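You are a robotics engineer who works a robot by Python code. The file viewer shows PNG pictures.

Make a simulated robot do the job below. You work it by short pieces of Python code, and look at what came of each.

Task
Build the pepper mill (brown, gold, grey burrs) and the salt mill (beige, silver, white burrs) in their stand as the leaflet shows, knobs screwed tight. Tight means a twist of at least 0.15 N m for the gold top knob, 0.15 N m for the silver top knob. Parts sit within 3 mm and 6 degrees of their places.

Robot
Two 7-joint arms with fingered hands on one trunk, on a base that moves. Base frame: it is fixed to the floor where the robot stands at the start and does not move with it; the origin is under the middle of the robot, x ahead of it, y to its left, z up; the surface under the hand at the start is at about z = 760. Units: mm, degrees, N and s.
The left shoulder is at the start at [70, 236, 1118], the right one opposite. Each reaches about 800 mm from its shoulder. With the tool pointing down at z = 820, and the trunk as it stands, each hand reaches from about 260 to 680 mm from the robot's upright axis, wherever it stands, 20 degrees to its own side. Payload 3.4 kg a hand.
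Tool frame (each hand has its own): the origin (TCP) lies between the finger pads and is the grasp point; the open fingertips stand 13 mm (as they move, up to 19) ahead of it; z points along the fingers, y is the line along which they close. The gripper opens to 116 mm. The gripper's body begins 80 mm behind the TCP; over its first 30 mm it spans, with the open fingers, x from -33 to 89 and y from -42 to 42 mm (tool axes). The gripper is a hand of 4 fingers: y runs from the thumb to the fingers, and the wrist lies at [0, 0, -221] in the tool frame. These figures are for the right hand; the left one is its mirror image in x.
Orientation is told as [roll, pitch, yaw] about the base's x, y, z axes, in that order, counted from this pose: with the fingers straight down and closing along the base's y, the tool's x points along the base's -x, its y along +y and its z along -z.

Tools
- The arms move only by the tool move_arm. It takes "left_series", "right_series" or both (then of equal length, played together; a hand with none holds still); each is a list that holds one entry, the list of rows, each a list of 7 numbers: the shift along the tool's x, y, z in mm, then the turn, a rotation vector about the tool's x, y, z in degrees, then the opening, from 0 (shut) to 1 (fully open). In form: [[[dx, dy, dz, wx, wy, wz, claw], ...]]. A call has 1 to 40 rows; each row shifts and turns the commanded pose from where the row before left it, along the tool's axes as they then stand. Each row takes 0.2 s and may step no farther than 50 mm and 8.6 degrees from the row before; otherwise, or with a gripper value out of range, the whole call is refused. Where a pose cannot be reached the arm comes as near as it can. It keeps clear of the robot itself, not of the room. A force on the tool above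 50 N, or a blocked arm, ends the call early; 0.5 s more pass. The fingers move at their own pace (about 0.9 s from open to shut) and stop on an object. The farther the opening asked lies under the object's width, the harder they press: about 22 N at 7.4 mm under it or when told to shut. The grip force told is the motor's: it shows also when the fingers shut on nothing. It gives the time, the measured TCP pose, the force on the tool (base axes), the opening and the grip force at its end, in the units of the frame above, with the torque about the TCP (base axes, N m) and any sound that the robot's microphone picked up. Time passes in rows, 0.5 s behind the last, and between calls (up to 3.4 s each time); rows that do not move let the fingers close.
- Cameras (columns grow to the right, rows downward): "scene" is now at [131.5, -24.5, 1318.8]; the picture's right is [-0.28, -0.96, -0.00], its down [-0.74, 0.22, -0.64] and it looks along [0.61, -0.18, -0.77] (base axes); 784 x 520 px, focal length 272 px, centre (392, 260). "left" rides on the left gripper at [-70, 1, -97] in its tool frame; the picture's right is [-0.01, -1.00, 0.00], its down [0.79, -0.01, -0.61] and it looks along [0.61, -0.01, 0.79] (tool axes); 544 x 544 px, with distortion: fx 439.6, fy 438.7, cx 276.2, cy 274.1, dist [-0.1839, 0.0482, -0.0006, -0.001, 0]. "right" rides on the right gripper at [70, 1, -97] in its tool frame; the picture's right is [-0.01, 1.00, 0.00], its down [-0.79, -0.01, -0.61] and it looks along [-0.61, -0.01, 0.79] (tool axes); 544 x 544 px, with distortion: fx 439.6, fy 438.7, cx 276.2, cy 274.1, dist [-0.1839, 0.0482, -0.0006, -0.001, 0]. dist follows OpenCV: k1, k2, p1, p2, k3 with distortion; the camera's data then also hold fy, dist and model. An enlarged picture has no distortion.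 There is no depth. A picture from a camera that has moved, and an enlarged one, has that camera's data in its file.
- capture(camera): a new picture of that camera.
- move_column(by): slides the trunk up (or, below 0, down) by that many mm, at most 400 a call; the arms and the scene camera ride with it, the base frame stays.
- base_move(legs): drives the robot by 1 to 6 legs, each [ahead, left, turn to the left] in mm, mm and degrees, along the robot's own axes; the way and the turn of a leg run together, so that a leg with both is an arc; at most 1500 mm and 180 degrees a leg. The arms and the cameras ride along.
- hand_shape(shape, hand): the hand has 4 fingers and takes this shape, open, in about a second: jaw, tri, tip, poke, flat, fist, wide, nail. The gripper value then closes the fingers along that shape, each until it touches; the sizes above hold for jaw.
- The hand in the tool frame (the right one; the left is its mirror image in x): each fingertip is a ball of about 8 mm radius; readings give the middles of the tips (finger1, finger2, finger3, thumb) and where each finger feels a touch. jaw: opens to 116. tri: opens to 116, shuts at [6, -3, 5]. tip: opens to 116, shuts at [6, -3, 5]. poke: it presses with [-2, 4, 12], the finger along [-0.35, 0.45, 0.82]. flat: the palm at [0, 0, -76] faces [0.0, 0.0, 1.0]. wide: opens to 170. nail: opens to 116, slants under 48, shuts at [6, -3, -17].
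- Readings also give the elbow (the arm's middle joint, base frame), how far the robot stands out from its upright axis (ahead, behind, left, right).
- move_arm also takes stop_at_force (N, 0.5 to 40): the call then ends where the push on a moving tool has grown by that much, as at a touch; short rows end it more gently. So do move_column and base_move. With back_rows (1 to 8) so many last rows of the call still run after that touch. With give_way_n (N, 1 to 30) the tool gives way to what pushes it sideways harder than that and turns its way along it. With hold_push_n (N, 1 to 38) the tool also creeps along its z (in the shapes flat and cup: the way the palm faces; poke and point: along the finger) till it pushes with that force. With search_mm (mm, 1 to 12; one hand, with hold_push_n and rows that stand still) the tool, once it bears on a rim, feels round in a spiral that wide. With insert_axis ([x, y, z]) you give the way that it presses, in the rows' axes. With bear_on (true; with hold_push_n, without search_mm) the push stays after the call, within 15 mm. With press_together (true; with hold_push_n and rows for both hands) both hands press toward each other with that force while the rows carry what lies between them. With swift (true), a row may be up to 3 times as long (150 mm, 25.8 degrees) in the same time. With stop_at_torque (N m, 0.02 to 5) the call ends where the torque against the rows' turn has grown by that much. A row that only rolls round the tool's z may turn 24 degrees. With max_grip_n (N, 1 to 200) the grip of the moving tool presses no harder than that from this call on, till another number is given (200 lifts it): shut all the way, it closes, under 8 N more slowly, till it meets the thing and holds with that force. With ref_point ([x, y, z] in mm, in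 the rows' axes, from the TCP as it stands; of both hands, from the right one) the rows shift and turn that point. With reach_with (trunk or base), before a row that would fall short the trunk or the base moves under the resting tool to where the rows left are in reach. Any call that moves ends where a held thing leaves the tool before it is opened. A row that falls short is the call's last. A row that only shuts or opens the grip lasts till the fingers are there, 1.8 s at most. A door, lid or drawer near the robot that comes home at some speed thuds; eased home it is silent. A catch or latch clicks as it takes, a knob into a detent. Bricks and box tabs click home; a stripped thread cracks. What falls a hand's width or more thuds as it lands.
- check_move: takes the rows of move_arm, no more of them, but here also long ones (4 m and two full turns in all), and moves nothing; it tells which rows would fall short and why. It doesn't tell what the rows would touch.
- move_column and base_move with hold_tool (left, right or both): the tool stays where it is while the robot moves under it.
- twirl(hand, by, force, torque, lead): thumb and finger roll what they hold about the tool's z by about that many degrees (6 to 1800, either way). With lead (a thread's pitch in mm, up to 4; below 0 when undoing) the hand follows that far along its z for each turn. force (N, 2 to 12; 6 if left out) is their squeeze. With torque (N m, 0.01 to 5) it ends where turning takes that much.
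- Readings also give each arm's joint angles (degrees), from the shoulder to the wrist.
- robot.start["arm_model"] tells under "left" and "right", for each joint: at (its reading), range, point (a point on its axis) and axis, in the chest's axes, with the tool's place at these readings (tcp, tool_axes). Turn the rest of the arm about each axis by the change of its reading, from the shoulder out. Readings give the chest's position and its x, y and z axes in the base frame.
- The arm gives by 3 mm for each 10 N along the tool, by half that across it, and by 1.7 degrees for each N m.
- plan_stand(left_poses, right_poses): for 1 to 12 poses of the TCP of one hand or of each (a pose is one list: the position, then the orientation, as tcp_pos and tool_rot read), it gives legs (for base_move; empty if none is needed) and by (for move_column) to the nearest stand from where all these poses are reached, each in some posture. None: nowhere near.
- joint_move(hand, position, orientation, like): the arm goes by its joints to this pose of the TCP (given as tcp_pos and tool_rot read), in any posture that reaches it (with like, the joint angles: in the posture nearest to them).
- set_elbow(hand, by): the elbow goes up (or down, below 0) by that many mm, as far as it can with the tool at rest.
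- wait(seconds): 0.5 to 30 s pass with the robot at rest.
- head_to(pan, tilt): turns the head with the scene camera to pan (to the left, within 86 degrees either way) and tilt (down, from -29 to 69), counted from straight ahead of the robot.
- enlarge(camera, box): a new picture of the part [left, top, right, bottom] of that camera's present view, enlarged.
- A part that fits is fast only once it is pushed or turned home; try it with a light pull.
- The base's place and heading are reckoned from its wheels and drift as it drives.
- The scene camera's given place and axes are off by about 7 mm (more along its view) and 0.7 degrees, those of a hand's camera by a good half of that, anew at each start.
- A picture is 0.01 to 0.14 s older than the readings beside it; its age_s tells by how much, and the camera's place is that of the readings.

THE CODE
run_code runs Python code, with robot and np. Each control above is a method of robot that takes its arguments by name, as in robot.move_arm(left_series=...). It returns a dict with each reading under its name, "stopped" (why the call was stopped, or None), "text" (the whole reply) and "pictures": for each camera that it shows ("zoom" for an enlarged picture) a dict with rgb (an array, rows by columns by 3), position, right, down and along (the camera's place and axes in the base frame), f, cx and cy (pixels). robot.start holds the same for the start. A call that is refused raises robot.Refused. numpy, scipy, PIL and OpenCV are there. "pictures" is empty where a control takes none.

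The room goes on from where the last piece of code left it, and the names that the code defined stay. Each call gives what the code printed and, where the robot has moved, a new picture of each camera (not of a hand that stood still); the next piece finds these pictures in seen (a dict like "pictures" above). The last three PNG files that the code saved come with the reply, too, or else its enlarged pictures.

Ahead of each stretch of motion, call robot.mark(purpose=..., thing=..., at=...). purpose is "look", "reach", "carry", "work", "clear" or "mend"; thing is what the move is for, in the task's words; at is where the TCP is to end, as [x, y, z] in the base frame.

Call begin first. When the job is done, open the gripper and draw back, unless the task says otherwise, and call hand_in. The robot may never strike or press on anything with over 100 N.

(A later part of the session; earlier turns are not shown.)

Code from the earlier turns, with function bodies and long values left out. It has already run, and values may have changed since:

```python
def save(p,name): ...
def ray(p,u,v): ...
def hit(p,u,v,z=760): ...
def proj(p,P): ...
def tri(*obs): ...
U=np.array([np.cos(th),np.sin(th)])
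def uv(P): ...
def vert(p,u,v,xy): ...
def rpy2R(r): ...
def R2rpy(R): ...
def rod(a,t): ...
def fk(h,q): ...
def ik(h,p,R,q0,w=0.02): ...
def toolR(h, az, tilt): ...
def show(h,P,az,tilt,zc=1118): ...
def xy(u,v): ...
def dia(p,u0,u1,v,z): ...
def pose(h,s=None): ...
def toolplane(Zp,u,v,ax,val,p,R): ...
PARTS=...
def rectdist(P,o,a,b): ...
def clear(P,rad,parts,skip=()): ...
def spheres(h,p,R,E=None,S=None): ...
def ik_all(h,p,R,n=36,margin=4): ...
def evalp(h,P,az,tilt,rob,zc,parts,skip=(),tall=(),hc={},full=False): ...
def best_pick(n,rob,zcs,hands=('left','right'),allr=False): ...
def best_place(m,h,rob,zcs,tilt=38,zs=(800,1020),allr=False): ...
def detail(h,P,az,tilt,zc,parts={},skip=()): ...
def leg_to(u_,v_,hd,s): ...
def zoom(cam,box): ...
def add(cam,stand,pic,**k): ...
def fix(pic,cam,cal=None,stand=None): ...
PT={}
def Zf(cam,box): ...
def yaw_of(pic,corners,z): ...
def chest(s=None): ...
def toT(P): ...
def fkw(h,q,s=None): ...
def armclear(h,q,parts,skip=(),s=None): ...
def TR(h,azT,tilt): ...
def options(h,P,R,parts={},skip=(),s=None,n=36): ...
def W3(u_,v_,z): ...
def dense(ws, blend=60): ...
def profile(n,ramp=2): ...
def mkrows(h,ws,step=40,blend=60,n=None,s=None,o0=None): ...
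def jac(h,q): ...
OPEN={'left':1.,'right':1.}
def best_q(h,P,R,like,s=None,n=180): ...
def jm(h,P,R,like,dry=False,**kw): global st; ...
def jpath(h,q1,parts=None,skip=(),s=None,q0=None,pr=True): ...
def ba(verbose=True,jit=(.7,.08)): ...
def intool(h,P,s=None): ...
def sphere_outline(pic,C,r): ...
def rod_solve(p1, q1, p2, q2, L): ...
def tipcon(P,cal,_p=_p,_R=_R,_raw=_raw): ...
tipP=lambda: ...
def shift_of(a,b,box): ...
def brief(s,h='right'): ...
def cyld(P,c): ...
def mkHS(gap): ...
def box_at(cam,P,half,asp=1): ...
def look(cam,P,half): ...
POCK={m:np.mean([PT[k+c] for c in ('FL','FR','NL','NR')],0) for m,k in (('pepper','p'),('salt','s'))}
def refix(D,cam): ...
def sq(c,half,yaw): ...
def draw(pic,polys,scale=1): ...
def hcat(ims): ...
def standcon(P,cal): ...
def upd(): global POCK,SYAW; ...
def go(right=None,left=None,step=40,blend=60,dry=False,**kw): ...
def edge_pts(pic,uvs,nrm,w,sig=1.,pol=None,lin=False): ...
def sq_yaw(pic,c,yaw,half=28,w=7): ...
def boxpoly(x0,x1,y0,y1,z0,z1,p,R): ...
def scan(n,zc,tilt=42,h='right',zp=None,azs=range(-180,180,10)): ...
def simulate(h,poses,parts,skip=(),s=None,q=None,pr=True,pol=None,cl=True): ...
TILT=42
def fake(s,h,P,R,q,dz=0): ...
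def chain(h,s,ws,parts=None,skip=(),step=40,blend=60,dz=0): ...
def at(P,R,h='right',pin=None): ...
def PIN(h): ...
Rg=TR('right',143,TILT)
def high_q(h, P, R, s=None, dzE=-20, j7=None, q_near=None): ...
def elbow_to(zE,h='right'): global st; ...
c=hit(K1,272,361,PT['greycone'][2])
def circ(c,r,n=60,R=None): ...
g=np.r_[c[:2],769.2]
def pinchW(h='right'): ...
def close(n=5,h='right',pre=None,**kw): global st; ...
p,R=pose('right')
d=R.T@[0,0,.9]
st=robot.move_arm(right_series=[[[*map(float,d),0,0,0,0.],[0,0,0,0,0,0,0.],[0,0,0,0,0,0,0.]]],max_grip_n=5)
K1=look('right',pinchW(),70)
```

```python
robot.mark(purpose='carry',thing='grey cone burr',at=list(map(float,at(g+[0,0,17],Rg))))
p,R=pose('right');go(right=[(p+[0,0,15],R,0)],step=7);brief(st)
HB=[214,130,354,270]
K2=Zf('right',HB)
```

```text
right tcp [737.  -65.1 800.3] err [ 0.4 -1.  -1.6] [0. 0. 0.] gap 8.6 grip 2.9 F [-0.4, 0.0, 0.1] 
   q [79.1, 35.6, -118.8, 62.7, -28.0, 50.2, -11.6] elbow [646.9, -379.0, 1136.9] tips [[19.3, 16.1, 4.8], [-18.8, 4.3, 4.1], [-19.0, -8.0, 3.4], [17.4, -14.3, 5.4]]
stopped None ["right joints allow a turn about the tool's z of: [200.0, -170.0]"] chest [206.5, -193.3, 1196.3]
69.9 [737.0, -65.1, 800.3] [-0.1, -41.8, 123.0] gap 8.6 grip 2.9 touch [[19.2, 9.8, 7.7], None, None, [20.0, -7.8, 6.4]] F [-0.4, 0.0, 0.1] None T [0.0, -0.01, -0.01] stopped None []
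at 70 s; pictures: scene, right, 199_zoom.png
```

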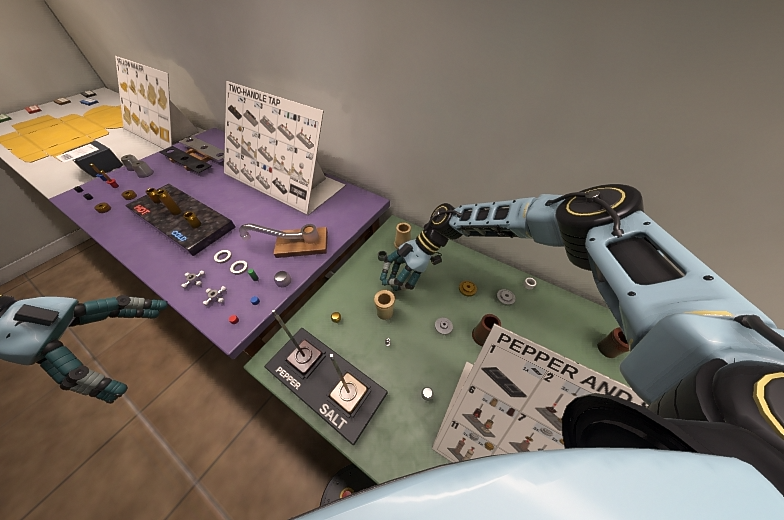

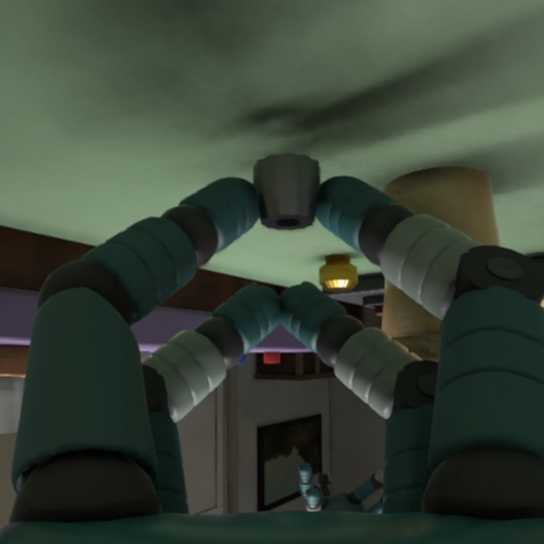

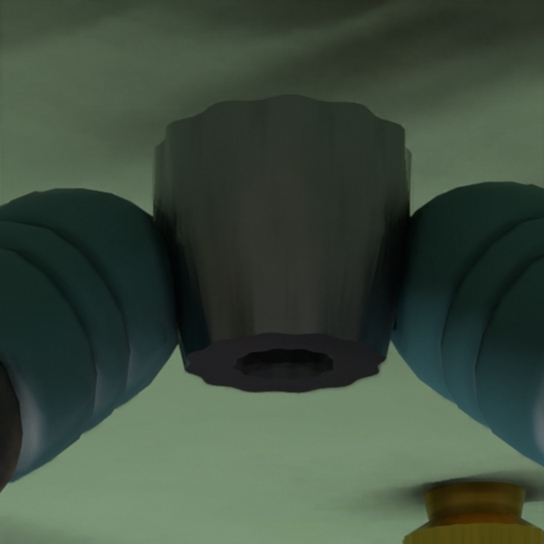

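```python
def ray_at_fwd(pic,u_,v_,P,azT):
    o,d=ray(pic,u_,v_);a=np.radians(azT-20.3);n=np.array([np.cos(a),np.sin(a),0]);return o+d*((P-o)@n)/(d@n)
X=ray_at_fwd(K2,285,363,pinchW()-np.array([np.cos(np.radians(122.7)),np.sin(np.radians(122.7)),0])*.8,143);ct=intool('right',X);print(X,ct,X-pinchW())
TP={'pepper':PT['peptip'].copy(),'salt':PT['salttip'].copy()}
Rp=TR('right',170,TILT);top=at(TP['pepper']+[0,0,16+7],Rp,pin=ct);p,R=pose('right')
ws=[(p+[0,0,120],R,0),(top+np.r_[U*80,22],Rp,0),(top+[0,0,12],Rp,0),(top,Rp,0)]
del PARTS['greycone']
go(right=ws,step=32,blend=50,dry=True)
robot.mark(purpose='carry',thing='grey cone burr',at=list(map(float,top)))
go(right=ws,step=32,blend=50,hold=1);brief(st)
M1=Zf('right',[204,80,364,240]);M2=look('left',TP['pepper']+[0,0,10],40);M3=look('scene',TP['pepper']+[0,0,10],40)
```

```text
[743.22 -76.01 788.85] [16.98  0.73  0.17] [-0.52 -1.29  4.82]
right 17 rows; min clear 8 beigeUp row 0 leaflet 87 maxerr 0.2 end q [ 109.   15. -113.   89.  -29.   53.   17.] elbow [ 338. -413. 1272.] min mg 26
every row is in reach
right tcp [ 494.7   89.7 1031.4] err [0.61 1.5  1.92] [ 0.15  0.26 -0.1 ] gap 9.8 grip 3.0 F [0.2, -0.1, 0.1] 
   q [109.2, 15.0, -112.6, 89.6, -28.6, 53.0, 17.5] elbow [629.0, -284.5, 1273.0] tips [[19.3, 16.1, 4.8], [-19.7, 5.6, 2.6], [-19.0, -8.0, 3.4], [17.4, -14.3, 5.4]]
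stopped None ["right joints allow a turn about the tool's z of: [190.0, -210.0]"] chest [207.4, -193.2, 1193.2]
74.5 [494.7, 89.7, 1031.4] [0.0, -42.3, 149.6] gap 9.8 grip 3.0 touch [[19.5, 10.4, 6.3], None, None, [19.7, -8.7, 6.2]] F [0.2, -0.1, 0.1] None T [0.04, 0.05, -0.02] stopped None []
at 74 s; pictures: scene, right, 203_zoom.png, 205_zoom.png, 207_zoom.png
```

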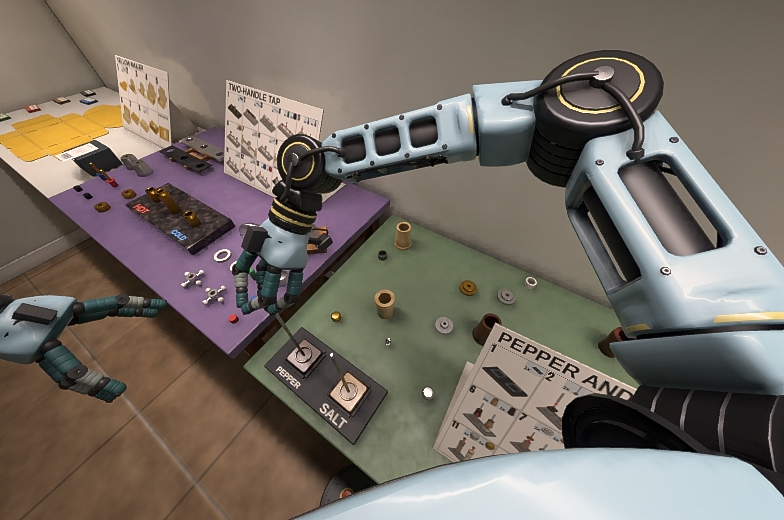

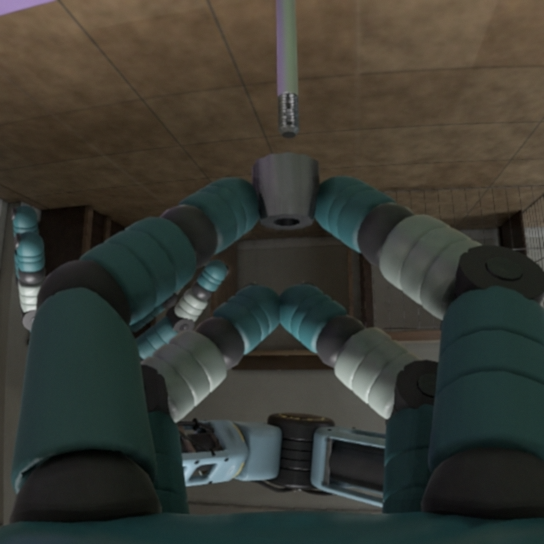

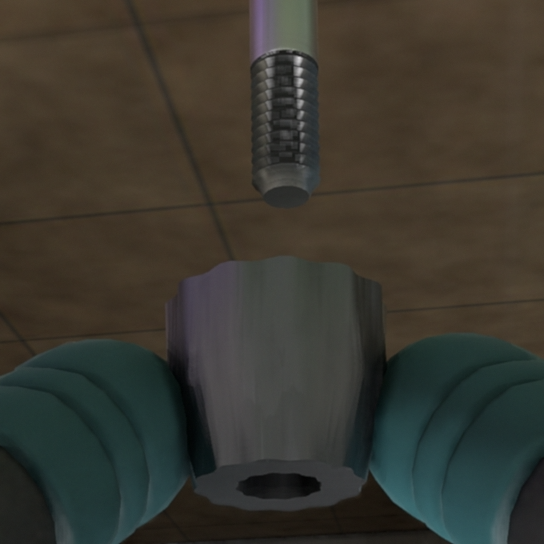

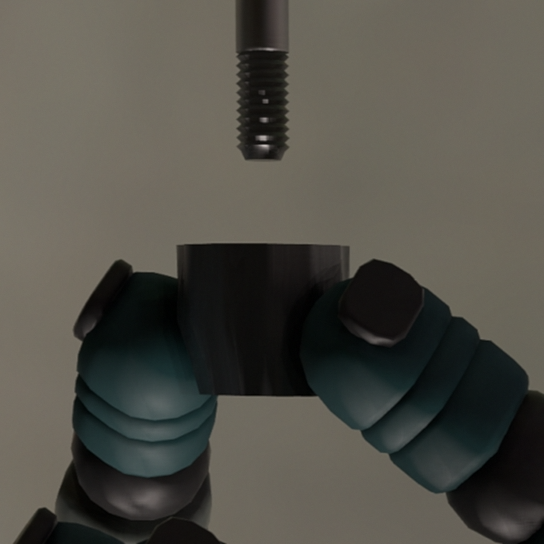

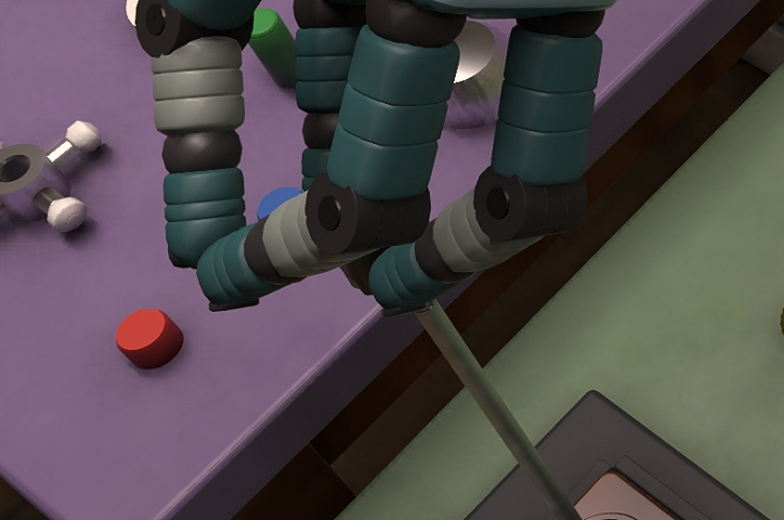

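```python
def xy2(a,b):
    A=[];B=[];zs=[]
    for pic,u_,v_ in (a,b):
        o,d=ray(pic,u_,v_);n=np.array([-d[1],d[0]]);n/=np.linalg.norm(n);A.append(n);B.append(n@o[:2])
    X=np.linalg.solve(A,B);return np.r_[X,vert(*b,X)[2]],vert(*a,X)[2]
s_,zs=xy2((M1,287,197),(M2,263,159));b_,zb=xy2((M1,275,303),(M2,263.5,245));print(s_,zs,b_,zb,'move',s_-b_, 'tip before',TP['pepper'])
print('shaft dia R',68.5*((s_-[0,0,3]-M1['position'])@M1['along'])/M1['f'],'cone',220*((b_+[0,0,4]-M1['position'])@M1['along'])/M1['f'],'L',52*((s_-M2['position'])@M2['along'])/M2['f'],173*((b_-M2['position'])@M2['along'])/M2['f'])
print('top',ray_at_fwd(M1,279,486,b_,170)-b_)
```

```text
[503.84  81.93 993.65] 994.5385555712929 [ 503.09   83.67 1003.04] 1003.4534344976307 move [ 0.76 -1.74 -9.39] tip before [504.52  81.26 994.99]
shaft dia R 5.878796988736989 cone 18.670593958339634 L 5.7338513852113815 18.83965098057139
top [-0.07 -0.12 16.62]
at 74 s; pictures: none, as the robot has not moved
```

```python
p,R=pose('right');d=s_-b_
go(right=[(p+[d[0],d[1],-3],R,0),(p+d+[0,0,2.7],R,0)],step=4,blend=2,hold=1)
M1=Zf('right',[224,90,344,210]);M2=look('left',s_+[0,0,6],35)
```

```text
right tcp [ 497.    87.3 1025.8] err [ 1.54 -0.66  1.09] [0. 0. 0.] gap 9.8 grip 2.9 F [-0.3, -0.8, 0.3] 
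   q [108.6, 15.4, -112.9, 89.9, -29.0, 52.6, 17.0] elbow [631.2, -286.0, 1270.3] tips [[19.3, 16.1, 4.8], [-19.7, 5.6, 2.6], [-19.0, -8.0, 3.4], [17.4, -14.3, 5.4]]
stopped None ["right joints allow a turn about the tool's z of: [190.0, -210.0]"] chest [207.5, -193.2, 1193.2]
at 75 s; pictures: scene, right, 210_zoom.png, 212_zoom.png
```

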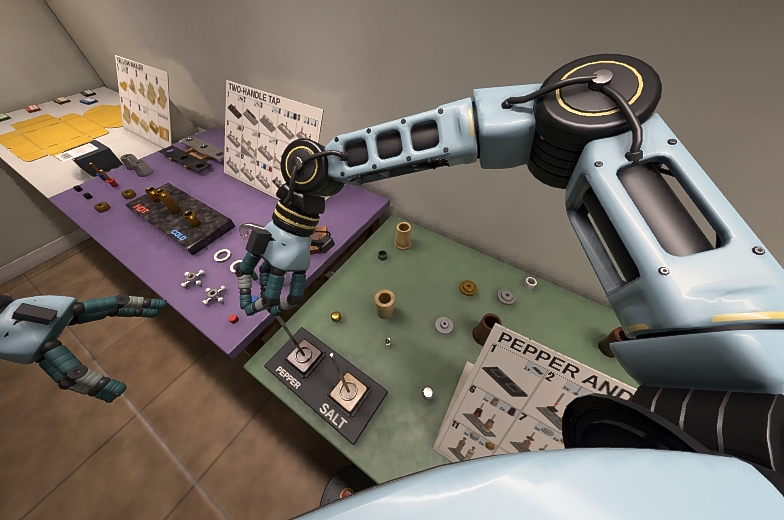

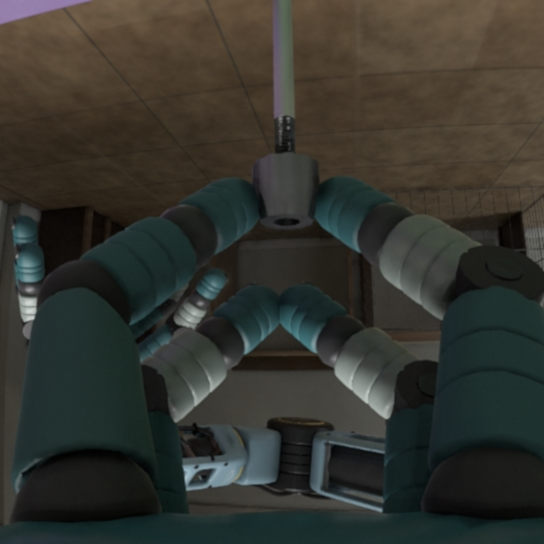

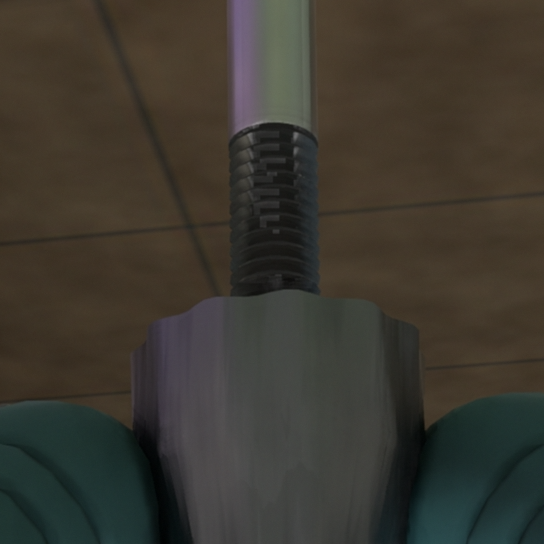

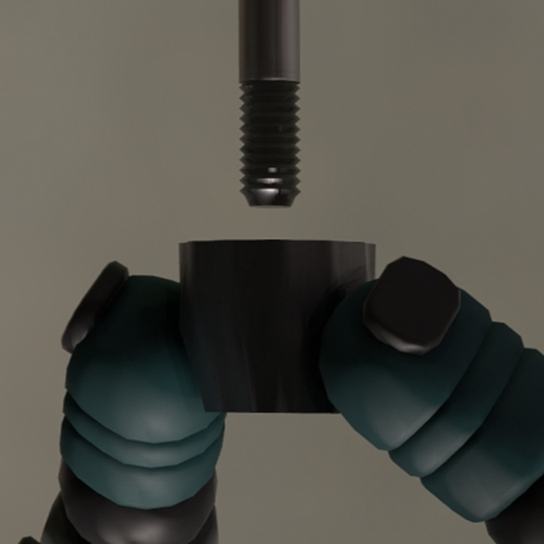

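```python
s_,zs=xy2((M1,275.8,315),(M2,270,206));b_,zb=xy2((M1,278,350),(M2,277,242));d=s_-b_;print(s_,b_,d)
p,R=pose('right')
go(right=[(p+[d[0]*.8,d[1]*.8,-1.5],R,0),(p+[d[0]*.8,d[1]*.8,-14],R,0)],step=3,blend=1);brief(st)
M1=Zf('right',[204,80,364,240]);M2=look('left',s_,35)
```

```text
[504.19  81.13 993.65] [505.22  80.42 996.99] [-1.03  0.71 -3.35]
right tcp [ 495.1   87.2 1010.7] err [-1.07 -0.67 -1.1 ] [0. 0. 0.] gap 9.8 grip 3.2 F [-0.7, -0.2, 0.1] 
   q [107.2, 15.0, -113.6, 90.0, -29.8, 51.2, 16.4] elbow [629.5, -285.3, 1262.0] tips [[19.3, 16.1, 4.8], [-19.7, 5.6, 2.6], [-19.0, -8.0, 3.4], [17.4, -14.3, 5.4]]
stopped None ["right joints allow a turn about the tool's z of: [190.0, -210.0]"] chest [207.5, -193.2, 1193.2]
77.5 [495.1, 87.2, 1010.7] [0.0, -42.3, 149.6] gap 9.8 grip 3.2 touch [[19.7, 10.6, 5.7], None, None, [20.0, -8.3, 5.9]] F [-0.7, -0.2, 0.1] None T [0.03, -0.01, -0.03] stopped None []
at 77 s; pictures: scene, right, 215_zoom.png, 217_zoom.png
```

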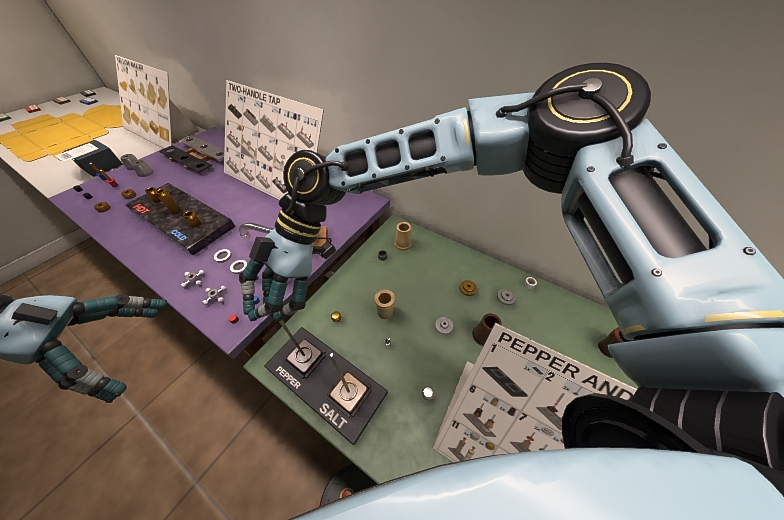

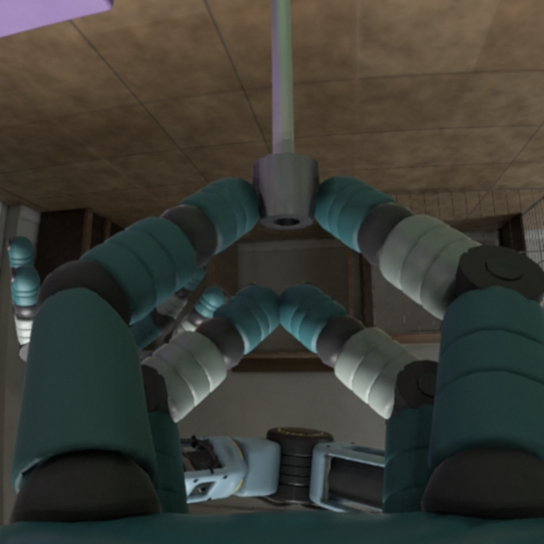

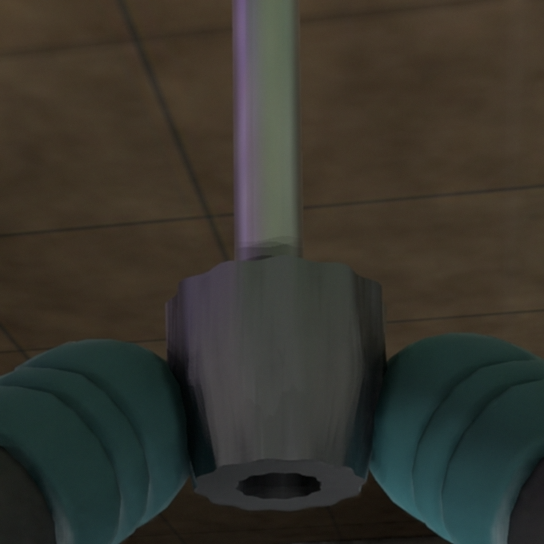

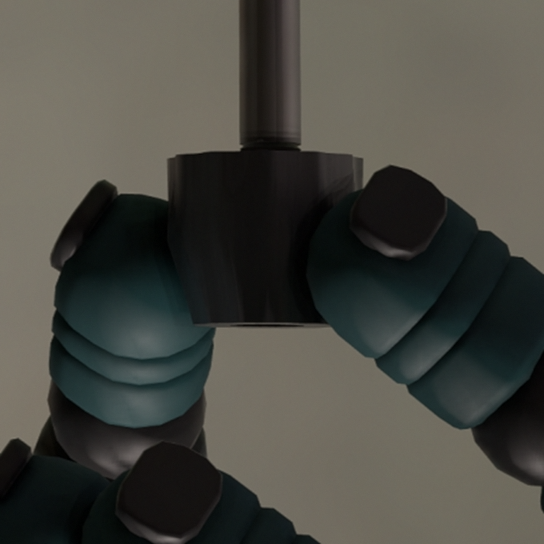

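```python
Mb=look('left',POCK['pepper']+[0,0,15],40)
p,R=pose('right');zb=993.65-11.4
q=p+[0.3,0.2,-(zb-804)]
go(right=[(q,R,0)],step=22,dry=True,skip=('pepshaft',))
robot.mark(purpose='carry',thing='grey cone burr',at=list(map(float,q)))
go(right=[(q,R,0)],step=22);brief(st)
M1=Zf('right',[164,40,404,280]);M2=look('left',POCK['pepper']+[0,0,22],45);M3=look('left',TP['pepper']-[0,0,70],90)
```

```text
right 11 rows; min clear 59 goldknob row 10 leaflet 86 maxerr 0.2 end q [  85.    8. -120.   75.  -35.   43.    2.] elbow [ 323. -384. 1154.] min mg 27
every row is in reach
right tcp [494.4  87.8 832.6] err [-1.    0.4   0.15] [0. 0. 0.] gap 9.8 grip 2.9 F [-0.7, 0.4, -0.6] 
   q [84.4, 8.2, -120.3, 75.7, -35.8, 42.5, 2.8] elbow [624.7, -250.5, 1155.5] tips [[19.3, 16.1, 4.8], [-19.7, 5.6, 2.6], [-19.0, -8.0, 3.4], [18.8, -14.5, 4.1]]
stopped None ["right joints allow a turn about the tool's z of: [200.0, -190.0]"] chest [208.1, -193.6, 1195.4]
80.4 [494.4, 87.8, 832.6] [0.0, -42.3, 149.6] gap 9.8 grip 2.9 touch [[20.3, 9.8, 5.7], None, None, [20.0, -7.6, 5.7]] F [-0.7, 0.4, -0.6] None T [0.02, 0.03, -0.05] stopped None []
at 80 s; pictures: scene, right, 223_zoom.png, 225_zoom.png, 227_zoom.png
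```

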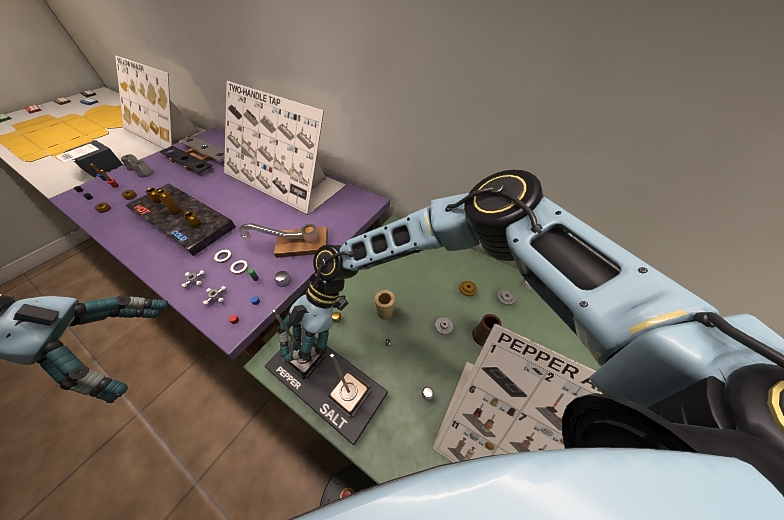

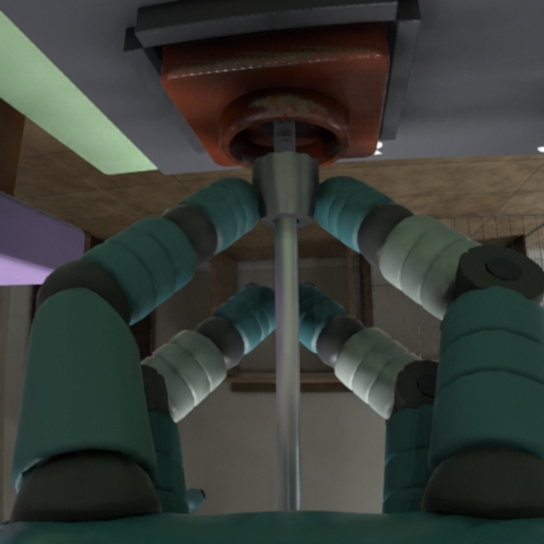

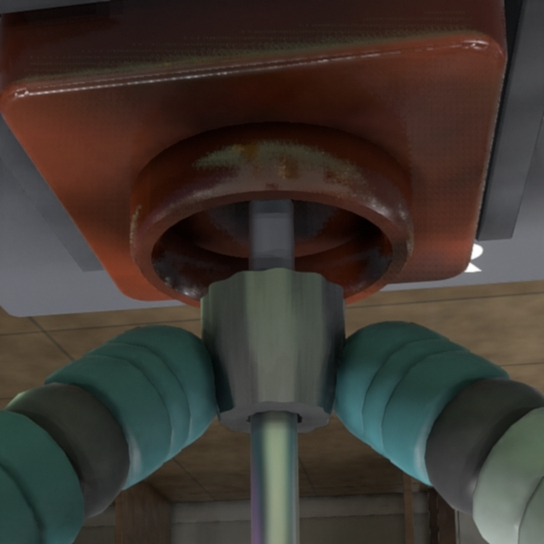

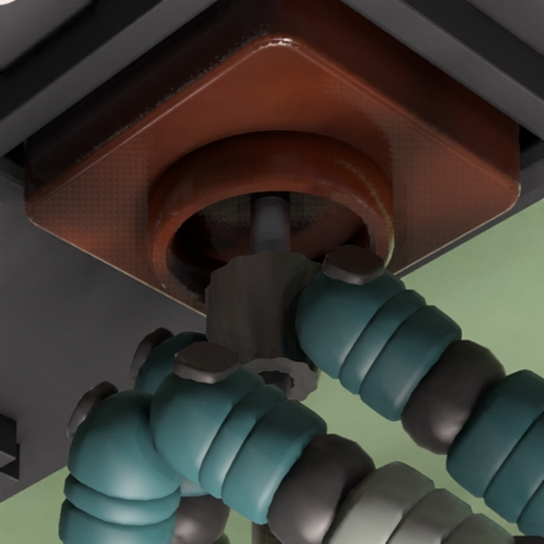

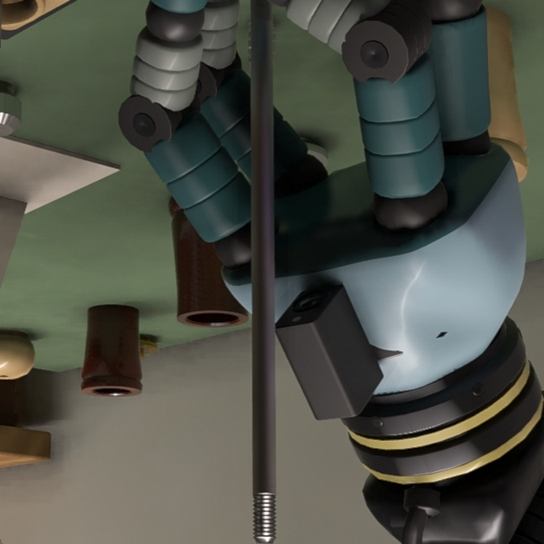

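```python
print('collar top',vert(M2,272,257,s_),vert(M1,272,250,s_),'pinch',pinchW())
p,R=pose('right');HS=mkHS(32);HS[12]=[-40,0,-107,15]
def back(azT): a=np.radians(azT-20.3);return -np.array([np.cos(a),np.sin(a),0])
Rg=TR('right',215,TILT);g=np.r_[PT['whitecone'][:2],769.8]
ws=[(p+back(170)*60+[0,0,35],R,.25),(at(W3(290,-230,985),TR('right',180,TILT)),TR('right',180,TILT),.25),(at(W3(375,-480,1040),TR('right',205,TILT)),TR('right',205,TILT),.27),(at(g+np.r_[U*25,200],Rg),Rg,.27),(at(g+[0,0,45],Rg),Rg,.27)]
f=chain('right',st,ws,skip=('pepshaft',),blend=70)
for l in simulate('right',mkrows('right',ws,40,70)[1],PARTS,pr=False)[::2]: print(l[0].round(),uv(l[3]).round(),round(l[1][0]),l[1][1])
f=chain('right',f,[(at(g,Rg),Rg,.27)],skip=('whitecone',))
```

```text
collar top [503.85  80.98 801.19] [503.96  80.73 797.56] pinch [504.61  82.27 816.23]
right 26 rows; min clear 32 whitecone row 25 leaflet 67 maxerr 72.4 end q [  79.  101. -119.  108.  -86.   91.  -72.] elbow [ 321. -782. 1188.] min mg 0
[  85.    9. -120.   76.  -35.   44.    2.] [ 328. -388. 1157.] 11 pepshaft
[  89.   17. -119.   79.  -35.   50.   -1.] [ 354. -414. 1179.] 27 pepshaft
[  96.   28. -118.   85.  -34.   59.   -4.] [ 380. -456. 1209.] 77 pepshaft
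[ 102.   37. -118.   88.  -34.   69.   -8.] [ 395. -498. 1232.] 118 beigeUp
[ 107.   46. -119.   91.  -35.   80.  -13.] [ 403. -543. 1246.] 132 leaflet
[ 112.   57. -120.   97.  -39.   90.  -19.] [ 404. -596. 1248.] 84 leaflet
[ 117.   68. -122.  102.  -44.  101.  -26.] [ 397. -648. 1242.] 69 leaflet
[ 122.   79. -123.  106.  -50.  113.  -33.] [ 381. -697. 1224.] 77 leaflet
[ 125.   93. -123.  110.  -60.  115.  -41.] [ 354. -745. 1191.] 82 leaflet
[ 113.  105. -112.  113.  -72.  115.  -55.] [ 315. -785. 1170.] 94 leaflet
[  90.  111. -102.  115.  -81.  115.  -69.] [ 288. -808. 1191.] 85 leaflet
[  83.  108. -110.  112.  -85.  104.  -72.] [ 297. -801. 1194.] 90 brownhead
[  80.  102. -118.  108.  -86.   93.  -72.] [ 317. -785. 1189.] 39 whitecone
right 2 rows; min clear 37 brownhead row 1 leaflet 89 maxerr 0.0 end q [  77.   93. -126.  101.  -83.   82.  -73.] elbow [ 344. -757. 1179.] min mg 21
at 80 s; pictures: none, as the robot has not moved
```

```python
def wp(u_,v_,z,az,o,tilt=None): R=TR('right',az,TILT if tilt is None else tilt);return (at(W3(u_,v_,z),R),R,o)
def trace(ws,s=None,step=40,blend=60,parts=None,skip=(),k=2):
    s=s or st
    for l in simulate('right',mkrows('right',ws,step,blend,s=s)[1],PARTS if parts is None else parts,skip,s=s,pr=False)[::k]: print('   ',l[0].round(),uv(l[3]).round(),round(l[1][0]),l[1][1],round(l[1][2]))
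Rg=TR('right',220,TILT)
ws=[(p+back(170)*60+[0,0,35],R,.25),wp(290,-240,905,180,.25,36),wp(395,-450,905,200,.27,32),wp(375,-640,880,220,.27,38),(at(g+[0,0,45],Rg),Rg,.27)]
f=chain('right',st,ws,skip=('pepshaft',),blend=70);trace(ws,blend=70)
f=chain('right',f,[(at(g,Rg),Rg,.27)],skip=('whitecone',))
```

```text
right 22 rows; min clear 32 whitecone row 21 leaflet 73 maxerr 0.1 end q [ 101.  104. -137.  109.  -93.   97.  -73.] elbow [ 310. -789. 1167.] min mg 7
    [  85.    9. -120.   76.  -35.   44.    2.] [ 328. -387. 1157.] 11 pepshaft 90
    [  89.   17. -119.   79.  -35.   50.   -1.] [ 354. -414. 1178.] 27 pepshaft 105
    [  95.   28. -121.   86.  -37.   56.   -5.] [ 381. -458. 1203.] 69 beigeUp 119
    [ 100.   38. -123.   91.  -40.   64.  -11.] [ 398. -504. 1222.] 62 beigeUp 127
    [ 105.   48. -127.   96.  -44.   70.  -18.] [ 406. -555. 1231.] 81 beigeUp 120
    [ 109.   60. -130.  101.  -51.   77.  -27.] [ 406. -610. 1230.] 72 brownLow 108
    [ 112.   71. -133.  104.  -60.   86.  -36.] [ 395. -664. 1220.] 63 brownLow 118
    [ 114.   84. -134.  108.  -70.   95.  -46.] [ 373. -717. 1199.] 58 brownLow 117
    [ 113.   98. -132.  112.  -81.  104.  -57.] [ 336. -765. 1172.] 94 brownLow 99
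    [ 108.  108. -130.  114.  -92.  108.  -70.] [ 301. -795. 1160.] 80 leaflet 80
    [ 102.  105. -136.  110.  -93.   99.  -73.] [ 307. -792. 1165.] 39 whitecone 73
right 2 rows; min clear 37 brownhead row 1 leaflet 78 maxerr 0.0 end q [  96.   94. -144.  102.  -88.   84.  -74.] elbow [ 342. -758. 1174.] min mg 3
at 80 s; pictures: none, as the robot has not moved
```

```python
def release(dz,o,thing,h='right'):
    global st
    p,R=pose(h);d=R.T@[0,0,dz]
    rows=[[*map(float,d*.6),0,0,0,0.],[*map(float,d*.4),0,0,0,0.],[0,0,0,0,0,0,0.]] if dz else []
    robot.mark(purpose='carry',thing=thing,at=list(map(float,p+[0,0,dz])))
    st=robot.move_arm(**{h+'_series':[rows+[[0,0,0,0,0,0,float(o)]]]});OPEN[h]=o;brief(st,h)
release(-5.5,.27,'grey cone burr')
p,R=pose('right');ws[0]=(p+back(170)*60+[0,0,38],R,.27)
robot.mark(purpose='reach',thing='white cone burr',at=list(map(float,ws[-1][0])))
print(robot.check_move(right_series=[mkrows('right',ws,40,70)[0]])['text'][:300])
go(right=ws,blend=70)
print(armclear('right',np.array(st['right_joint angles']),PARTS,('whitecone',)))
M2=look('left',POCK['pepper']+[0,0,22],45)
K1=look('right',PT['whitecone']-[0,0,8],60);print(proj(K1,np.r_[PT['whitecone'][:2],775.8]))
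```

```text
82.0 [494.1, 87.4, 826.5] [0.0, -42.3, 149.6] gap 30.5 grip 0.1 touch None F [0.1, 1.3, 0.2] [0.22, 0.02, 0.04] T [-0.02, -0.01, 0.03] stopped None []
every row is in reach
right fingertips at the last pose, as now bent (base frame): [[561.0, -555.0, 816.0], [534.0, -564.0, 841.0], [519.0, -520.0, 842.0], [544.0, -510.0, 816.0]]
right tcp [ 543.1 -536.2  833.3] err [0.19 0.06 2.19] [-0.17  0.04 -0.17] gap 30.4 grip 0.0 F [0.1, 0.3, -0.6] 
   q [85.7, 101.7, -124.5, 109.8, -89.9, 93.3, -72.5] elbow [484.5, -624.7, 1184.5] tips [[19.4, 22.5, 5.8], [-18.7, 22.7, 4.5], [-19.2, -23.5, 5.0], [17.6, -24.0, 5.0]]
stopped None ["right joints allow a turn about the tool's z of: [240.0, -100.0]"] chest [206.9, -196.0, 1197.2]
(np.float64(53.521058352799095), 'brownhead', np.float64(85.25442301282689))
[270.99 357.48]
at 88 s; pictures: scene, right, 233_zoom.png, 235_zoom.png
```

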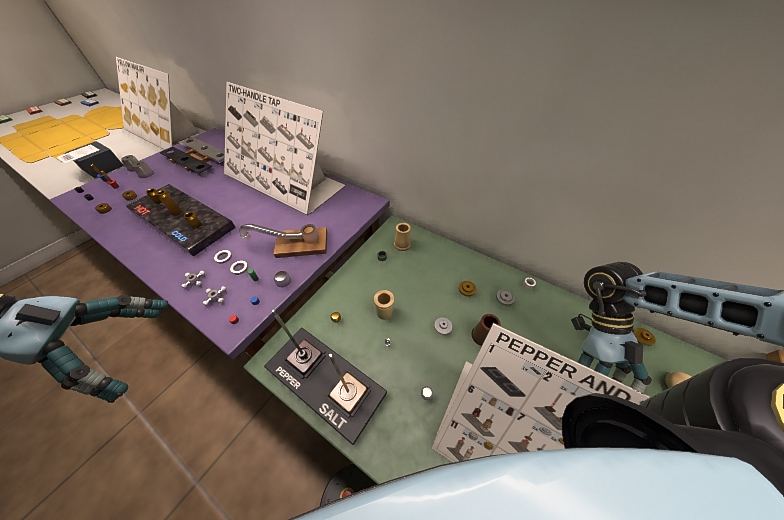

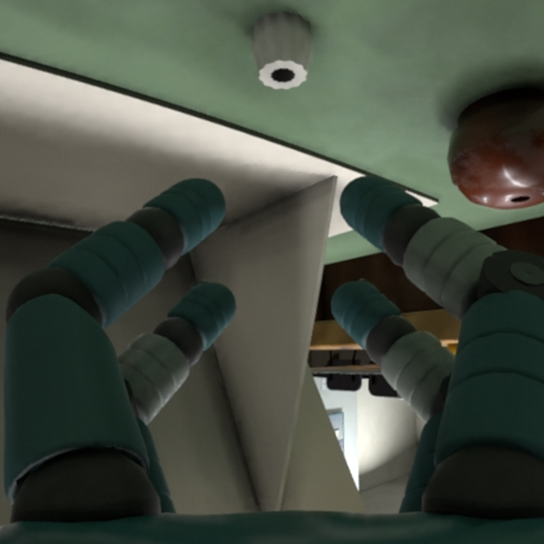

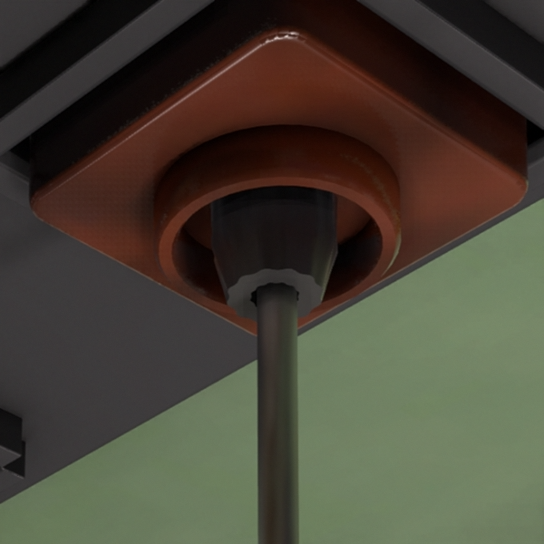

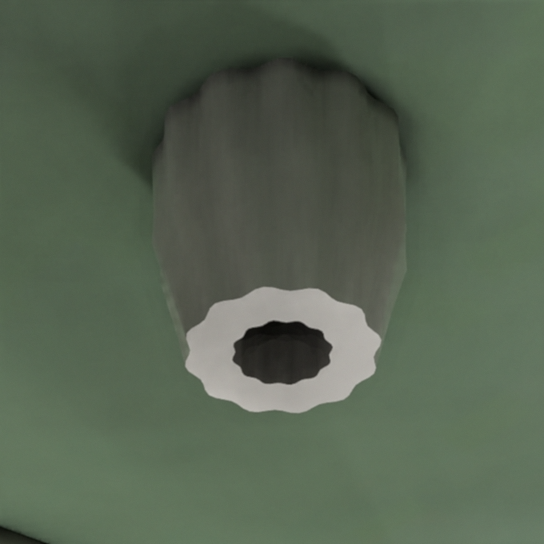

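```python
c=hit(K1,283,353,775.8);dep=(c-K1['position'])@K1['along'];print(c,c-PT['whitecone'],'top dia',196*dep/K1['f'])
add('right',2,K1['raw'],whitecone=(283,353));add('right',2,seen['right'],brownhead=(520,198.5))
g=np.r_[c[:2],770.0]
robot.mark(purpose='reach',thing='white cone burr',at=list(map(float,at(g,Rg))))
go(right=[(at(g,Rg),Rg,.25)],step=14)
K1=Zf('right',HB);print(pinchW()-g,proj(K1,c),proj(K1,pinchW()+[0,0,5.8]))
```

```text
[ 554.52 -532.6   775.8 ] [ 0.74 -0.65 -1.14] top dia 14.070400338716633
right tcp [ 543.3 -536.1  786.1] err [-0.35  0.81 -0.21] [-0.21 -0.07 -0.2 ] gap 29.4 grip 0.1 F [1.1, -1.8, 4.3] 
   q [81.2, 92.8, -129.8, 102.5, -86.9, 82.4, -73.3] elbow [516.2, -608.3, 1178.3] tips [[19.4, 22.5, 5.8], [-18.7, 22.7, 4.5], [-19.2, -23.5, 5.0], [18.5, -22.9, 5.0]]
stopped None ["right joints allow a turn about the tool's z of: [240.0, -90.0]"] chest [206.4, -195.5, 1197.3]
[-0.31  0.72 -0.21] [282.42 378.26] [271.19 375.72]
at 89 s; pictures: scene, right, 238_zoom.png
```

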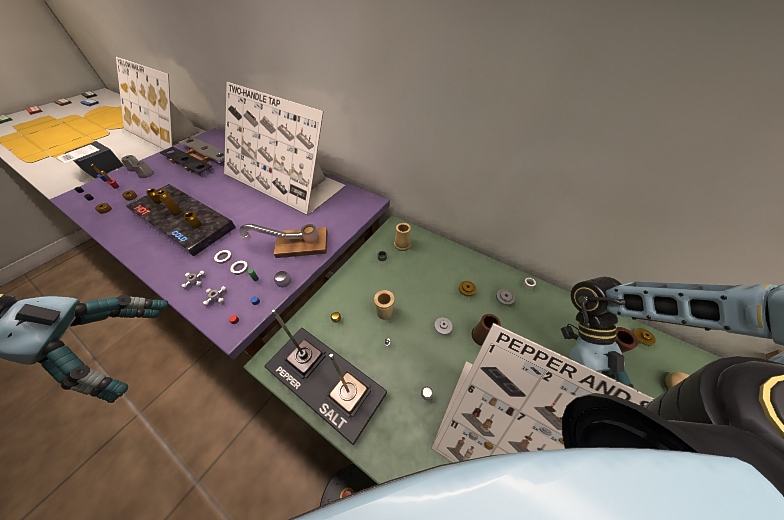

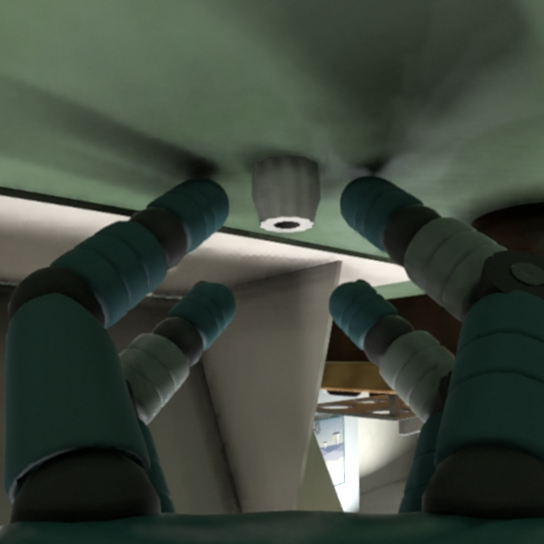

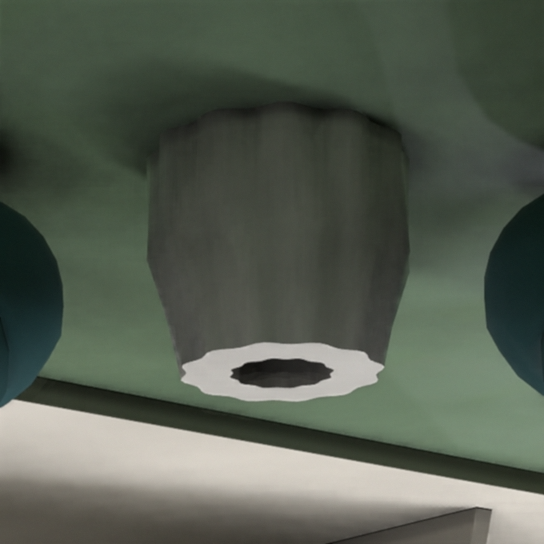

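```python
def close(n=5,h='right',dW=(0,0,0),pre=None,hold=3):
    global st
    p,R=pose(h);d=R.T@np.array(dW,float)
    rows=[[*map(float,d),0,0,0,float(pre if pre is not None else 0)]]+[[0,0,0,0,0,0,0.]]*hold
    st=robot.move_arm(**{h+'_series':[rows]},max_grip_n=n);OPEN[h]=0.;brief(st,h);print(st[h+'_fingertips'])
close(5,dW=(0,0,1.6),pre=.2,hold=6)
K1=Zf('right',HB)
```

```text
90.5 [543.5, -536.8, 786.0] [0.2, -41.9, -160.5] gap 18.0 grip 0.0 touch None F [-0.1, -1.0, 0.1] [0.15, 0.08, 0.23] T [-0.03, -0.01, 0.0] stopped stopped in row 4 (right hand): the held thing left the tool; the commanded pose is now the measured one ['stopped in row 4 (right hand): the held thing left the tool; the commanded pose is now the measured one']
[[19.5, 17.5, 4.5], [-18.2, 12.2, 3.2], [-19.6, -12.8, 4.6], [18.9, -18.8, 4.8]]
at 91 s; pictures: scene, right, 241_zoom.png
```

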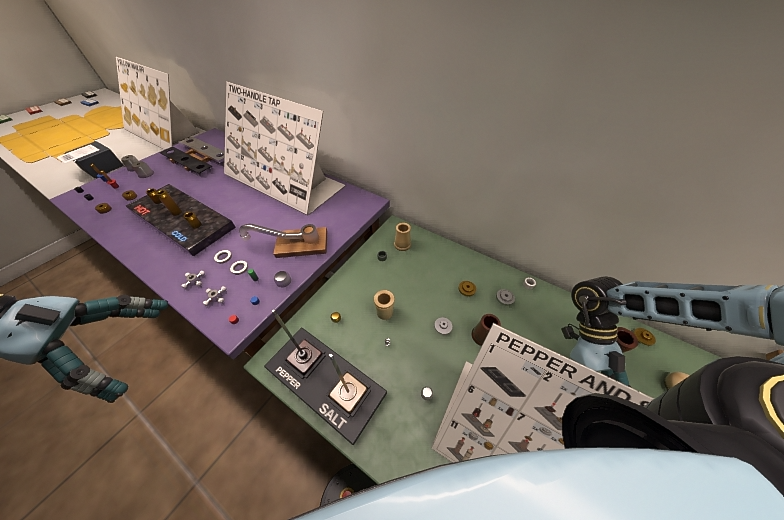

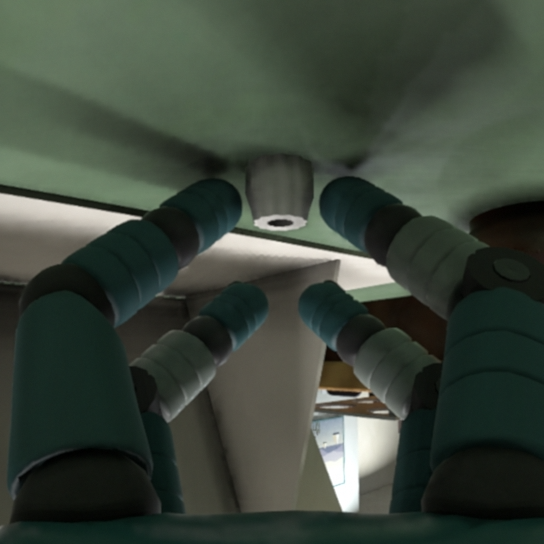

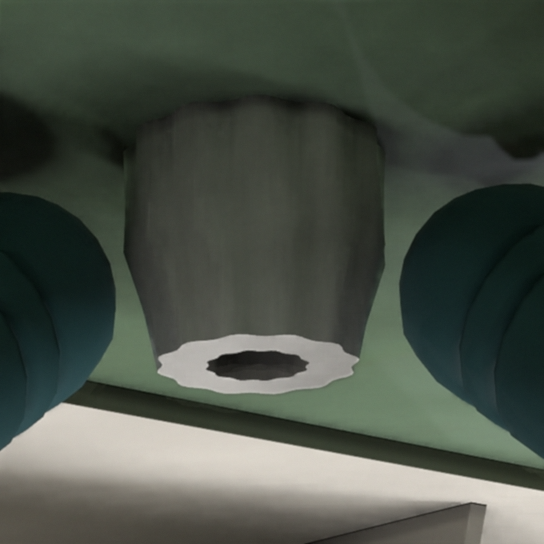

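```python
close(5,hold=6)
K1=Zf('right',HB)
```

```text
92.7 [543.4, -536.9, 786.1] [0.2, -41.9, -160.5] gap 11.1 grip 4.7 touch [[20.0, 8.5, 5.0], None, None, [20.2, -9.6, 5.0]] F [-0.4, -0.7, 0.7] [-0.33, -0.03, 0.32] T [0.01, 0.0, -0.01] stopped None []
[[18.9, 14.1, 3.6], [-18.4, 6.5, 4.5], [-19.1, -6.3, 4.0], [18.4, -15.7, 3.8]]
at 93 s; pictures: scene, right, 244_zoom.png
```

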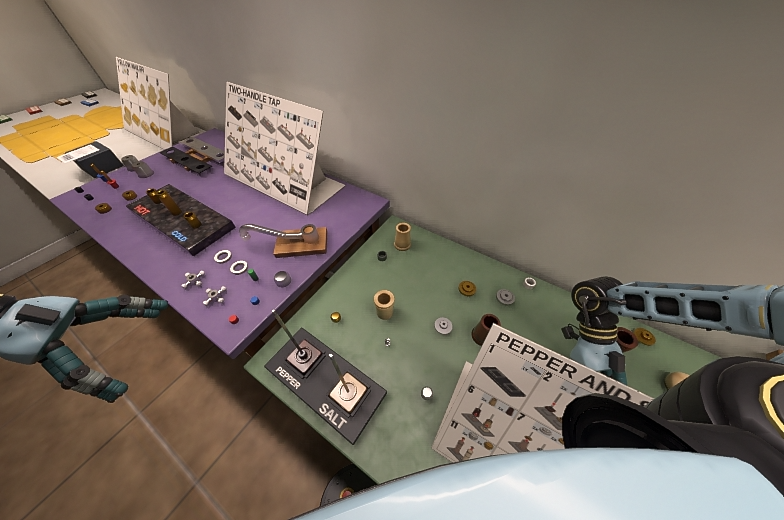

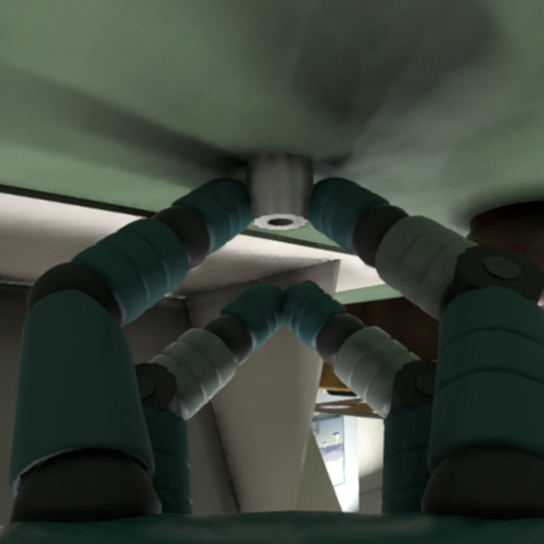

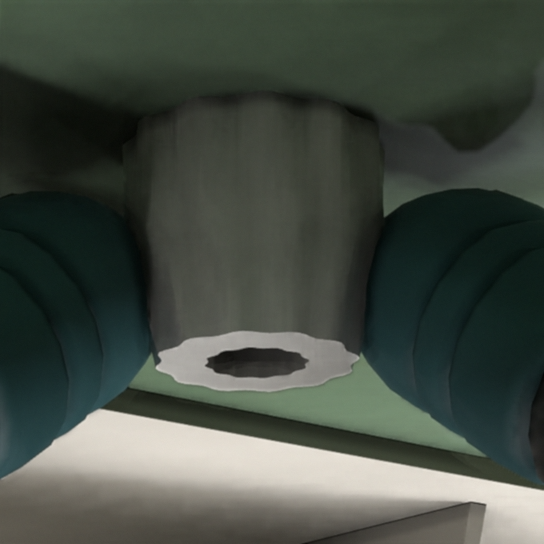

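```python
TP={'pepper':np.array([504.0,81.5,993.8]),'salt':np.array([453.5,-38.1,993.7])}
X=ray_at_fwd(K1,257,362,pinchW()+back(220)*.2,220);ct=intool('right',X);print(ct,X-pinchW())
Rp=TR('right',185,TILT);top=at(TP['salt']+[0,0,16+5],Rp,pin=ct);p,R=pose('right');del PARTS['whitecone']
ws=[(p+[0,0,50],R,0),wp(378,-640,880,220,0,38),wp(395,-450,910,200,0,32),wp(270,-270,990,188,0,38),(top+np.r_[U*50,24],Rp,0),(top+[0,0,16],Rp,0),(top,Rp,0)]
f=chain('right',st,ws,step=34,blend=60,skip=('saltshaft',));f=chain('right',f,[(top-[0,0,200],Rp,0)],skip=('saltshaft',))
print(robot.check_move(right_series=[mkrows('right',ws,34,60)[0]])['text'][:200])
```

```text
[15.83 -0.88 -0.2 ] [0.02 0.53 5.86]
right 25 rows; min clear 39 brownhead row 0 leaflet 74 maxerr 0.2 end q [  99.   35. -100.  115.  -47.   62.   21.] elbow [ 391. -487. 1230.] min mg 12
right 8 rows; min clear 51 spring1 row 7 leaflet 51 maxerr 0.2 end q [  78.   27. -114.  100.  -60.   48.    6.] elbow [ 372. -461. 1132.] min mg 29
every row is in reach
right fingertips at the last pose, as now bent (base frame): [[451.0, -52.0, 1010.0], [426.0, -37.0, 1036.0], [429.0, -25.0, 1036.0], [459.0, -23.0, 1010.0]]
at 93 s; pictures: scene
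```

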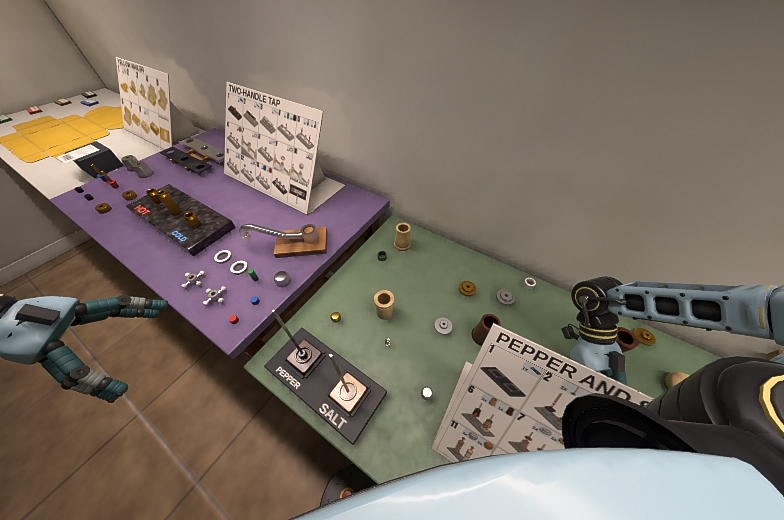

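```python
robot.mark(purpose='carry',thing='white cone burr',at=list(map(float,top)))
go(right=ws,step=34,blend=60,hold=1);brief(st)
def views(m,hl=30,dz=8):
    global M1,M2
    M1=Zf('right',[204,80,364,240]);M2=look('left',TP[m]+[0,0,dz],hl);print('tip expected',proj(M1,TP[m]),proj(M2,TP[m]))
views('salt')
```

```text
right tcp [ 443.2  -34.7 1025.2] err [1.41 1.11 0.06] [-0.03 -0.1  -0.3 ] gap 10.6 grip 4.4 F [0.0, -0.2, -0.7] 
   q [96.0, 35.1, -97.2, 115.5, -49.1, 63.6, 23.3] elbow [655.2, -374.2, 1216.8] tips [[19.1, 13.4, 4.3], [-18.4, 6.5, 4.5], [-19.1, -6.3, 4.0], [18.8, -15.5, 3.8]]
stopped None ["right joints allow a turn about the tool's z of: [200.0, -210.0]"] chest [206.9, -193.8, 1197.4]
99.4 [443.2, -34.7, 1025.2] [0.0, -41.9, 164.4] gap 10.6 grip 4.4 touch [[18.8, 7.1, 5.2], None, None, [18.0, -9.4, 4.8]] F [0.0, -0.2, -0.7] None T [0.01, 0.0, -0.01] stopped None []
tip expected [267.57 262.77] [276.45 194.71]
at 99 s; pictures: scene, right, 249_zoom.png, 251_zoom.png
```

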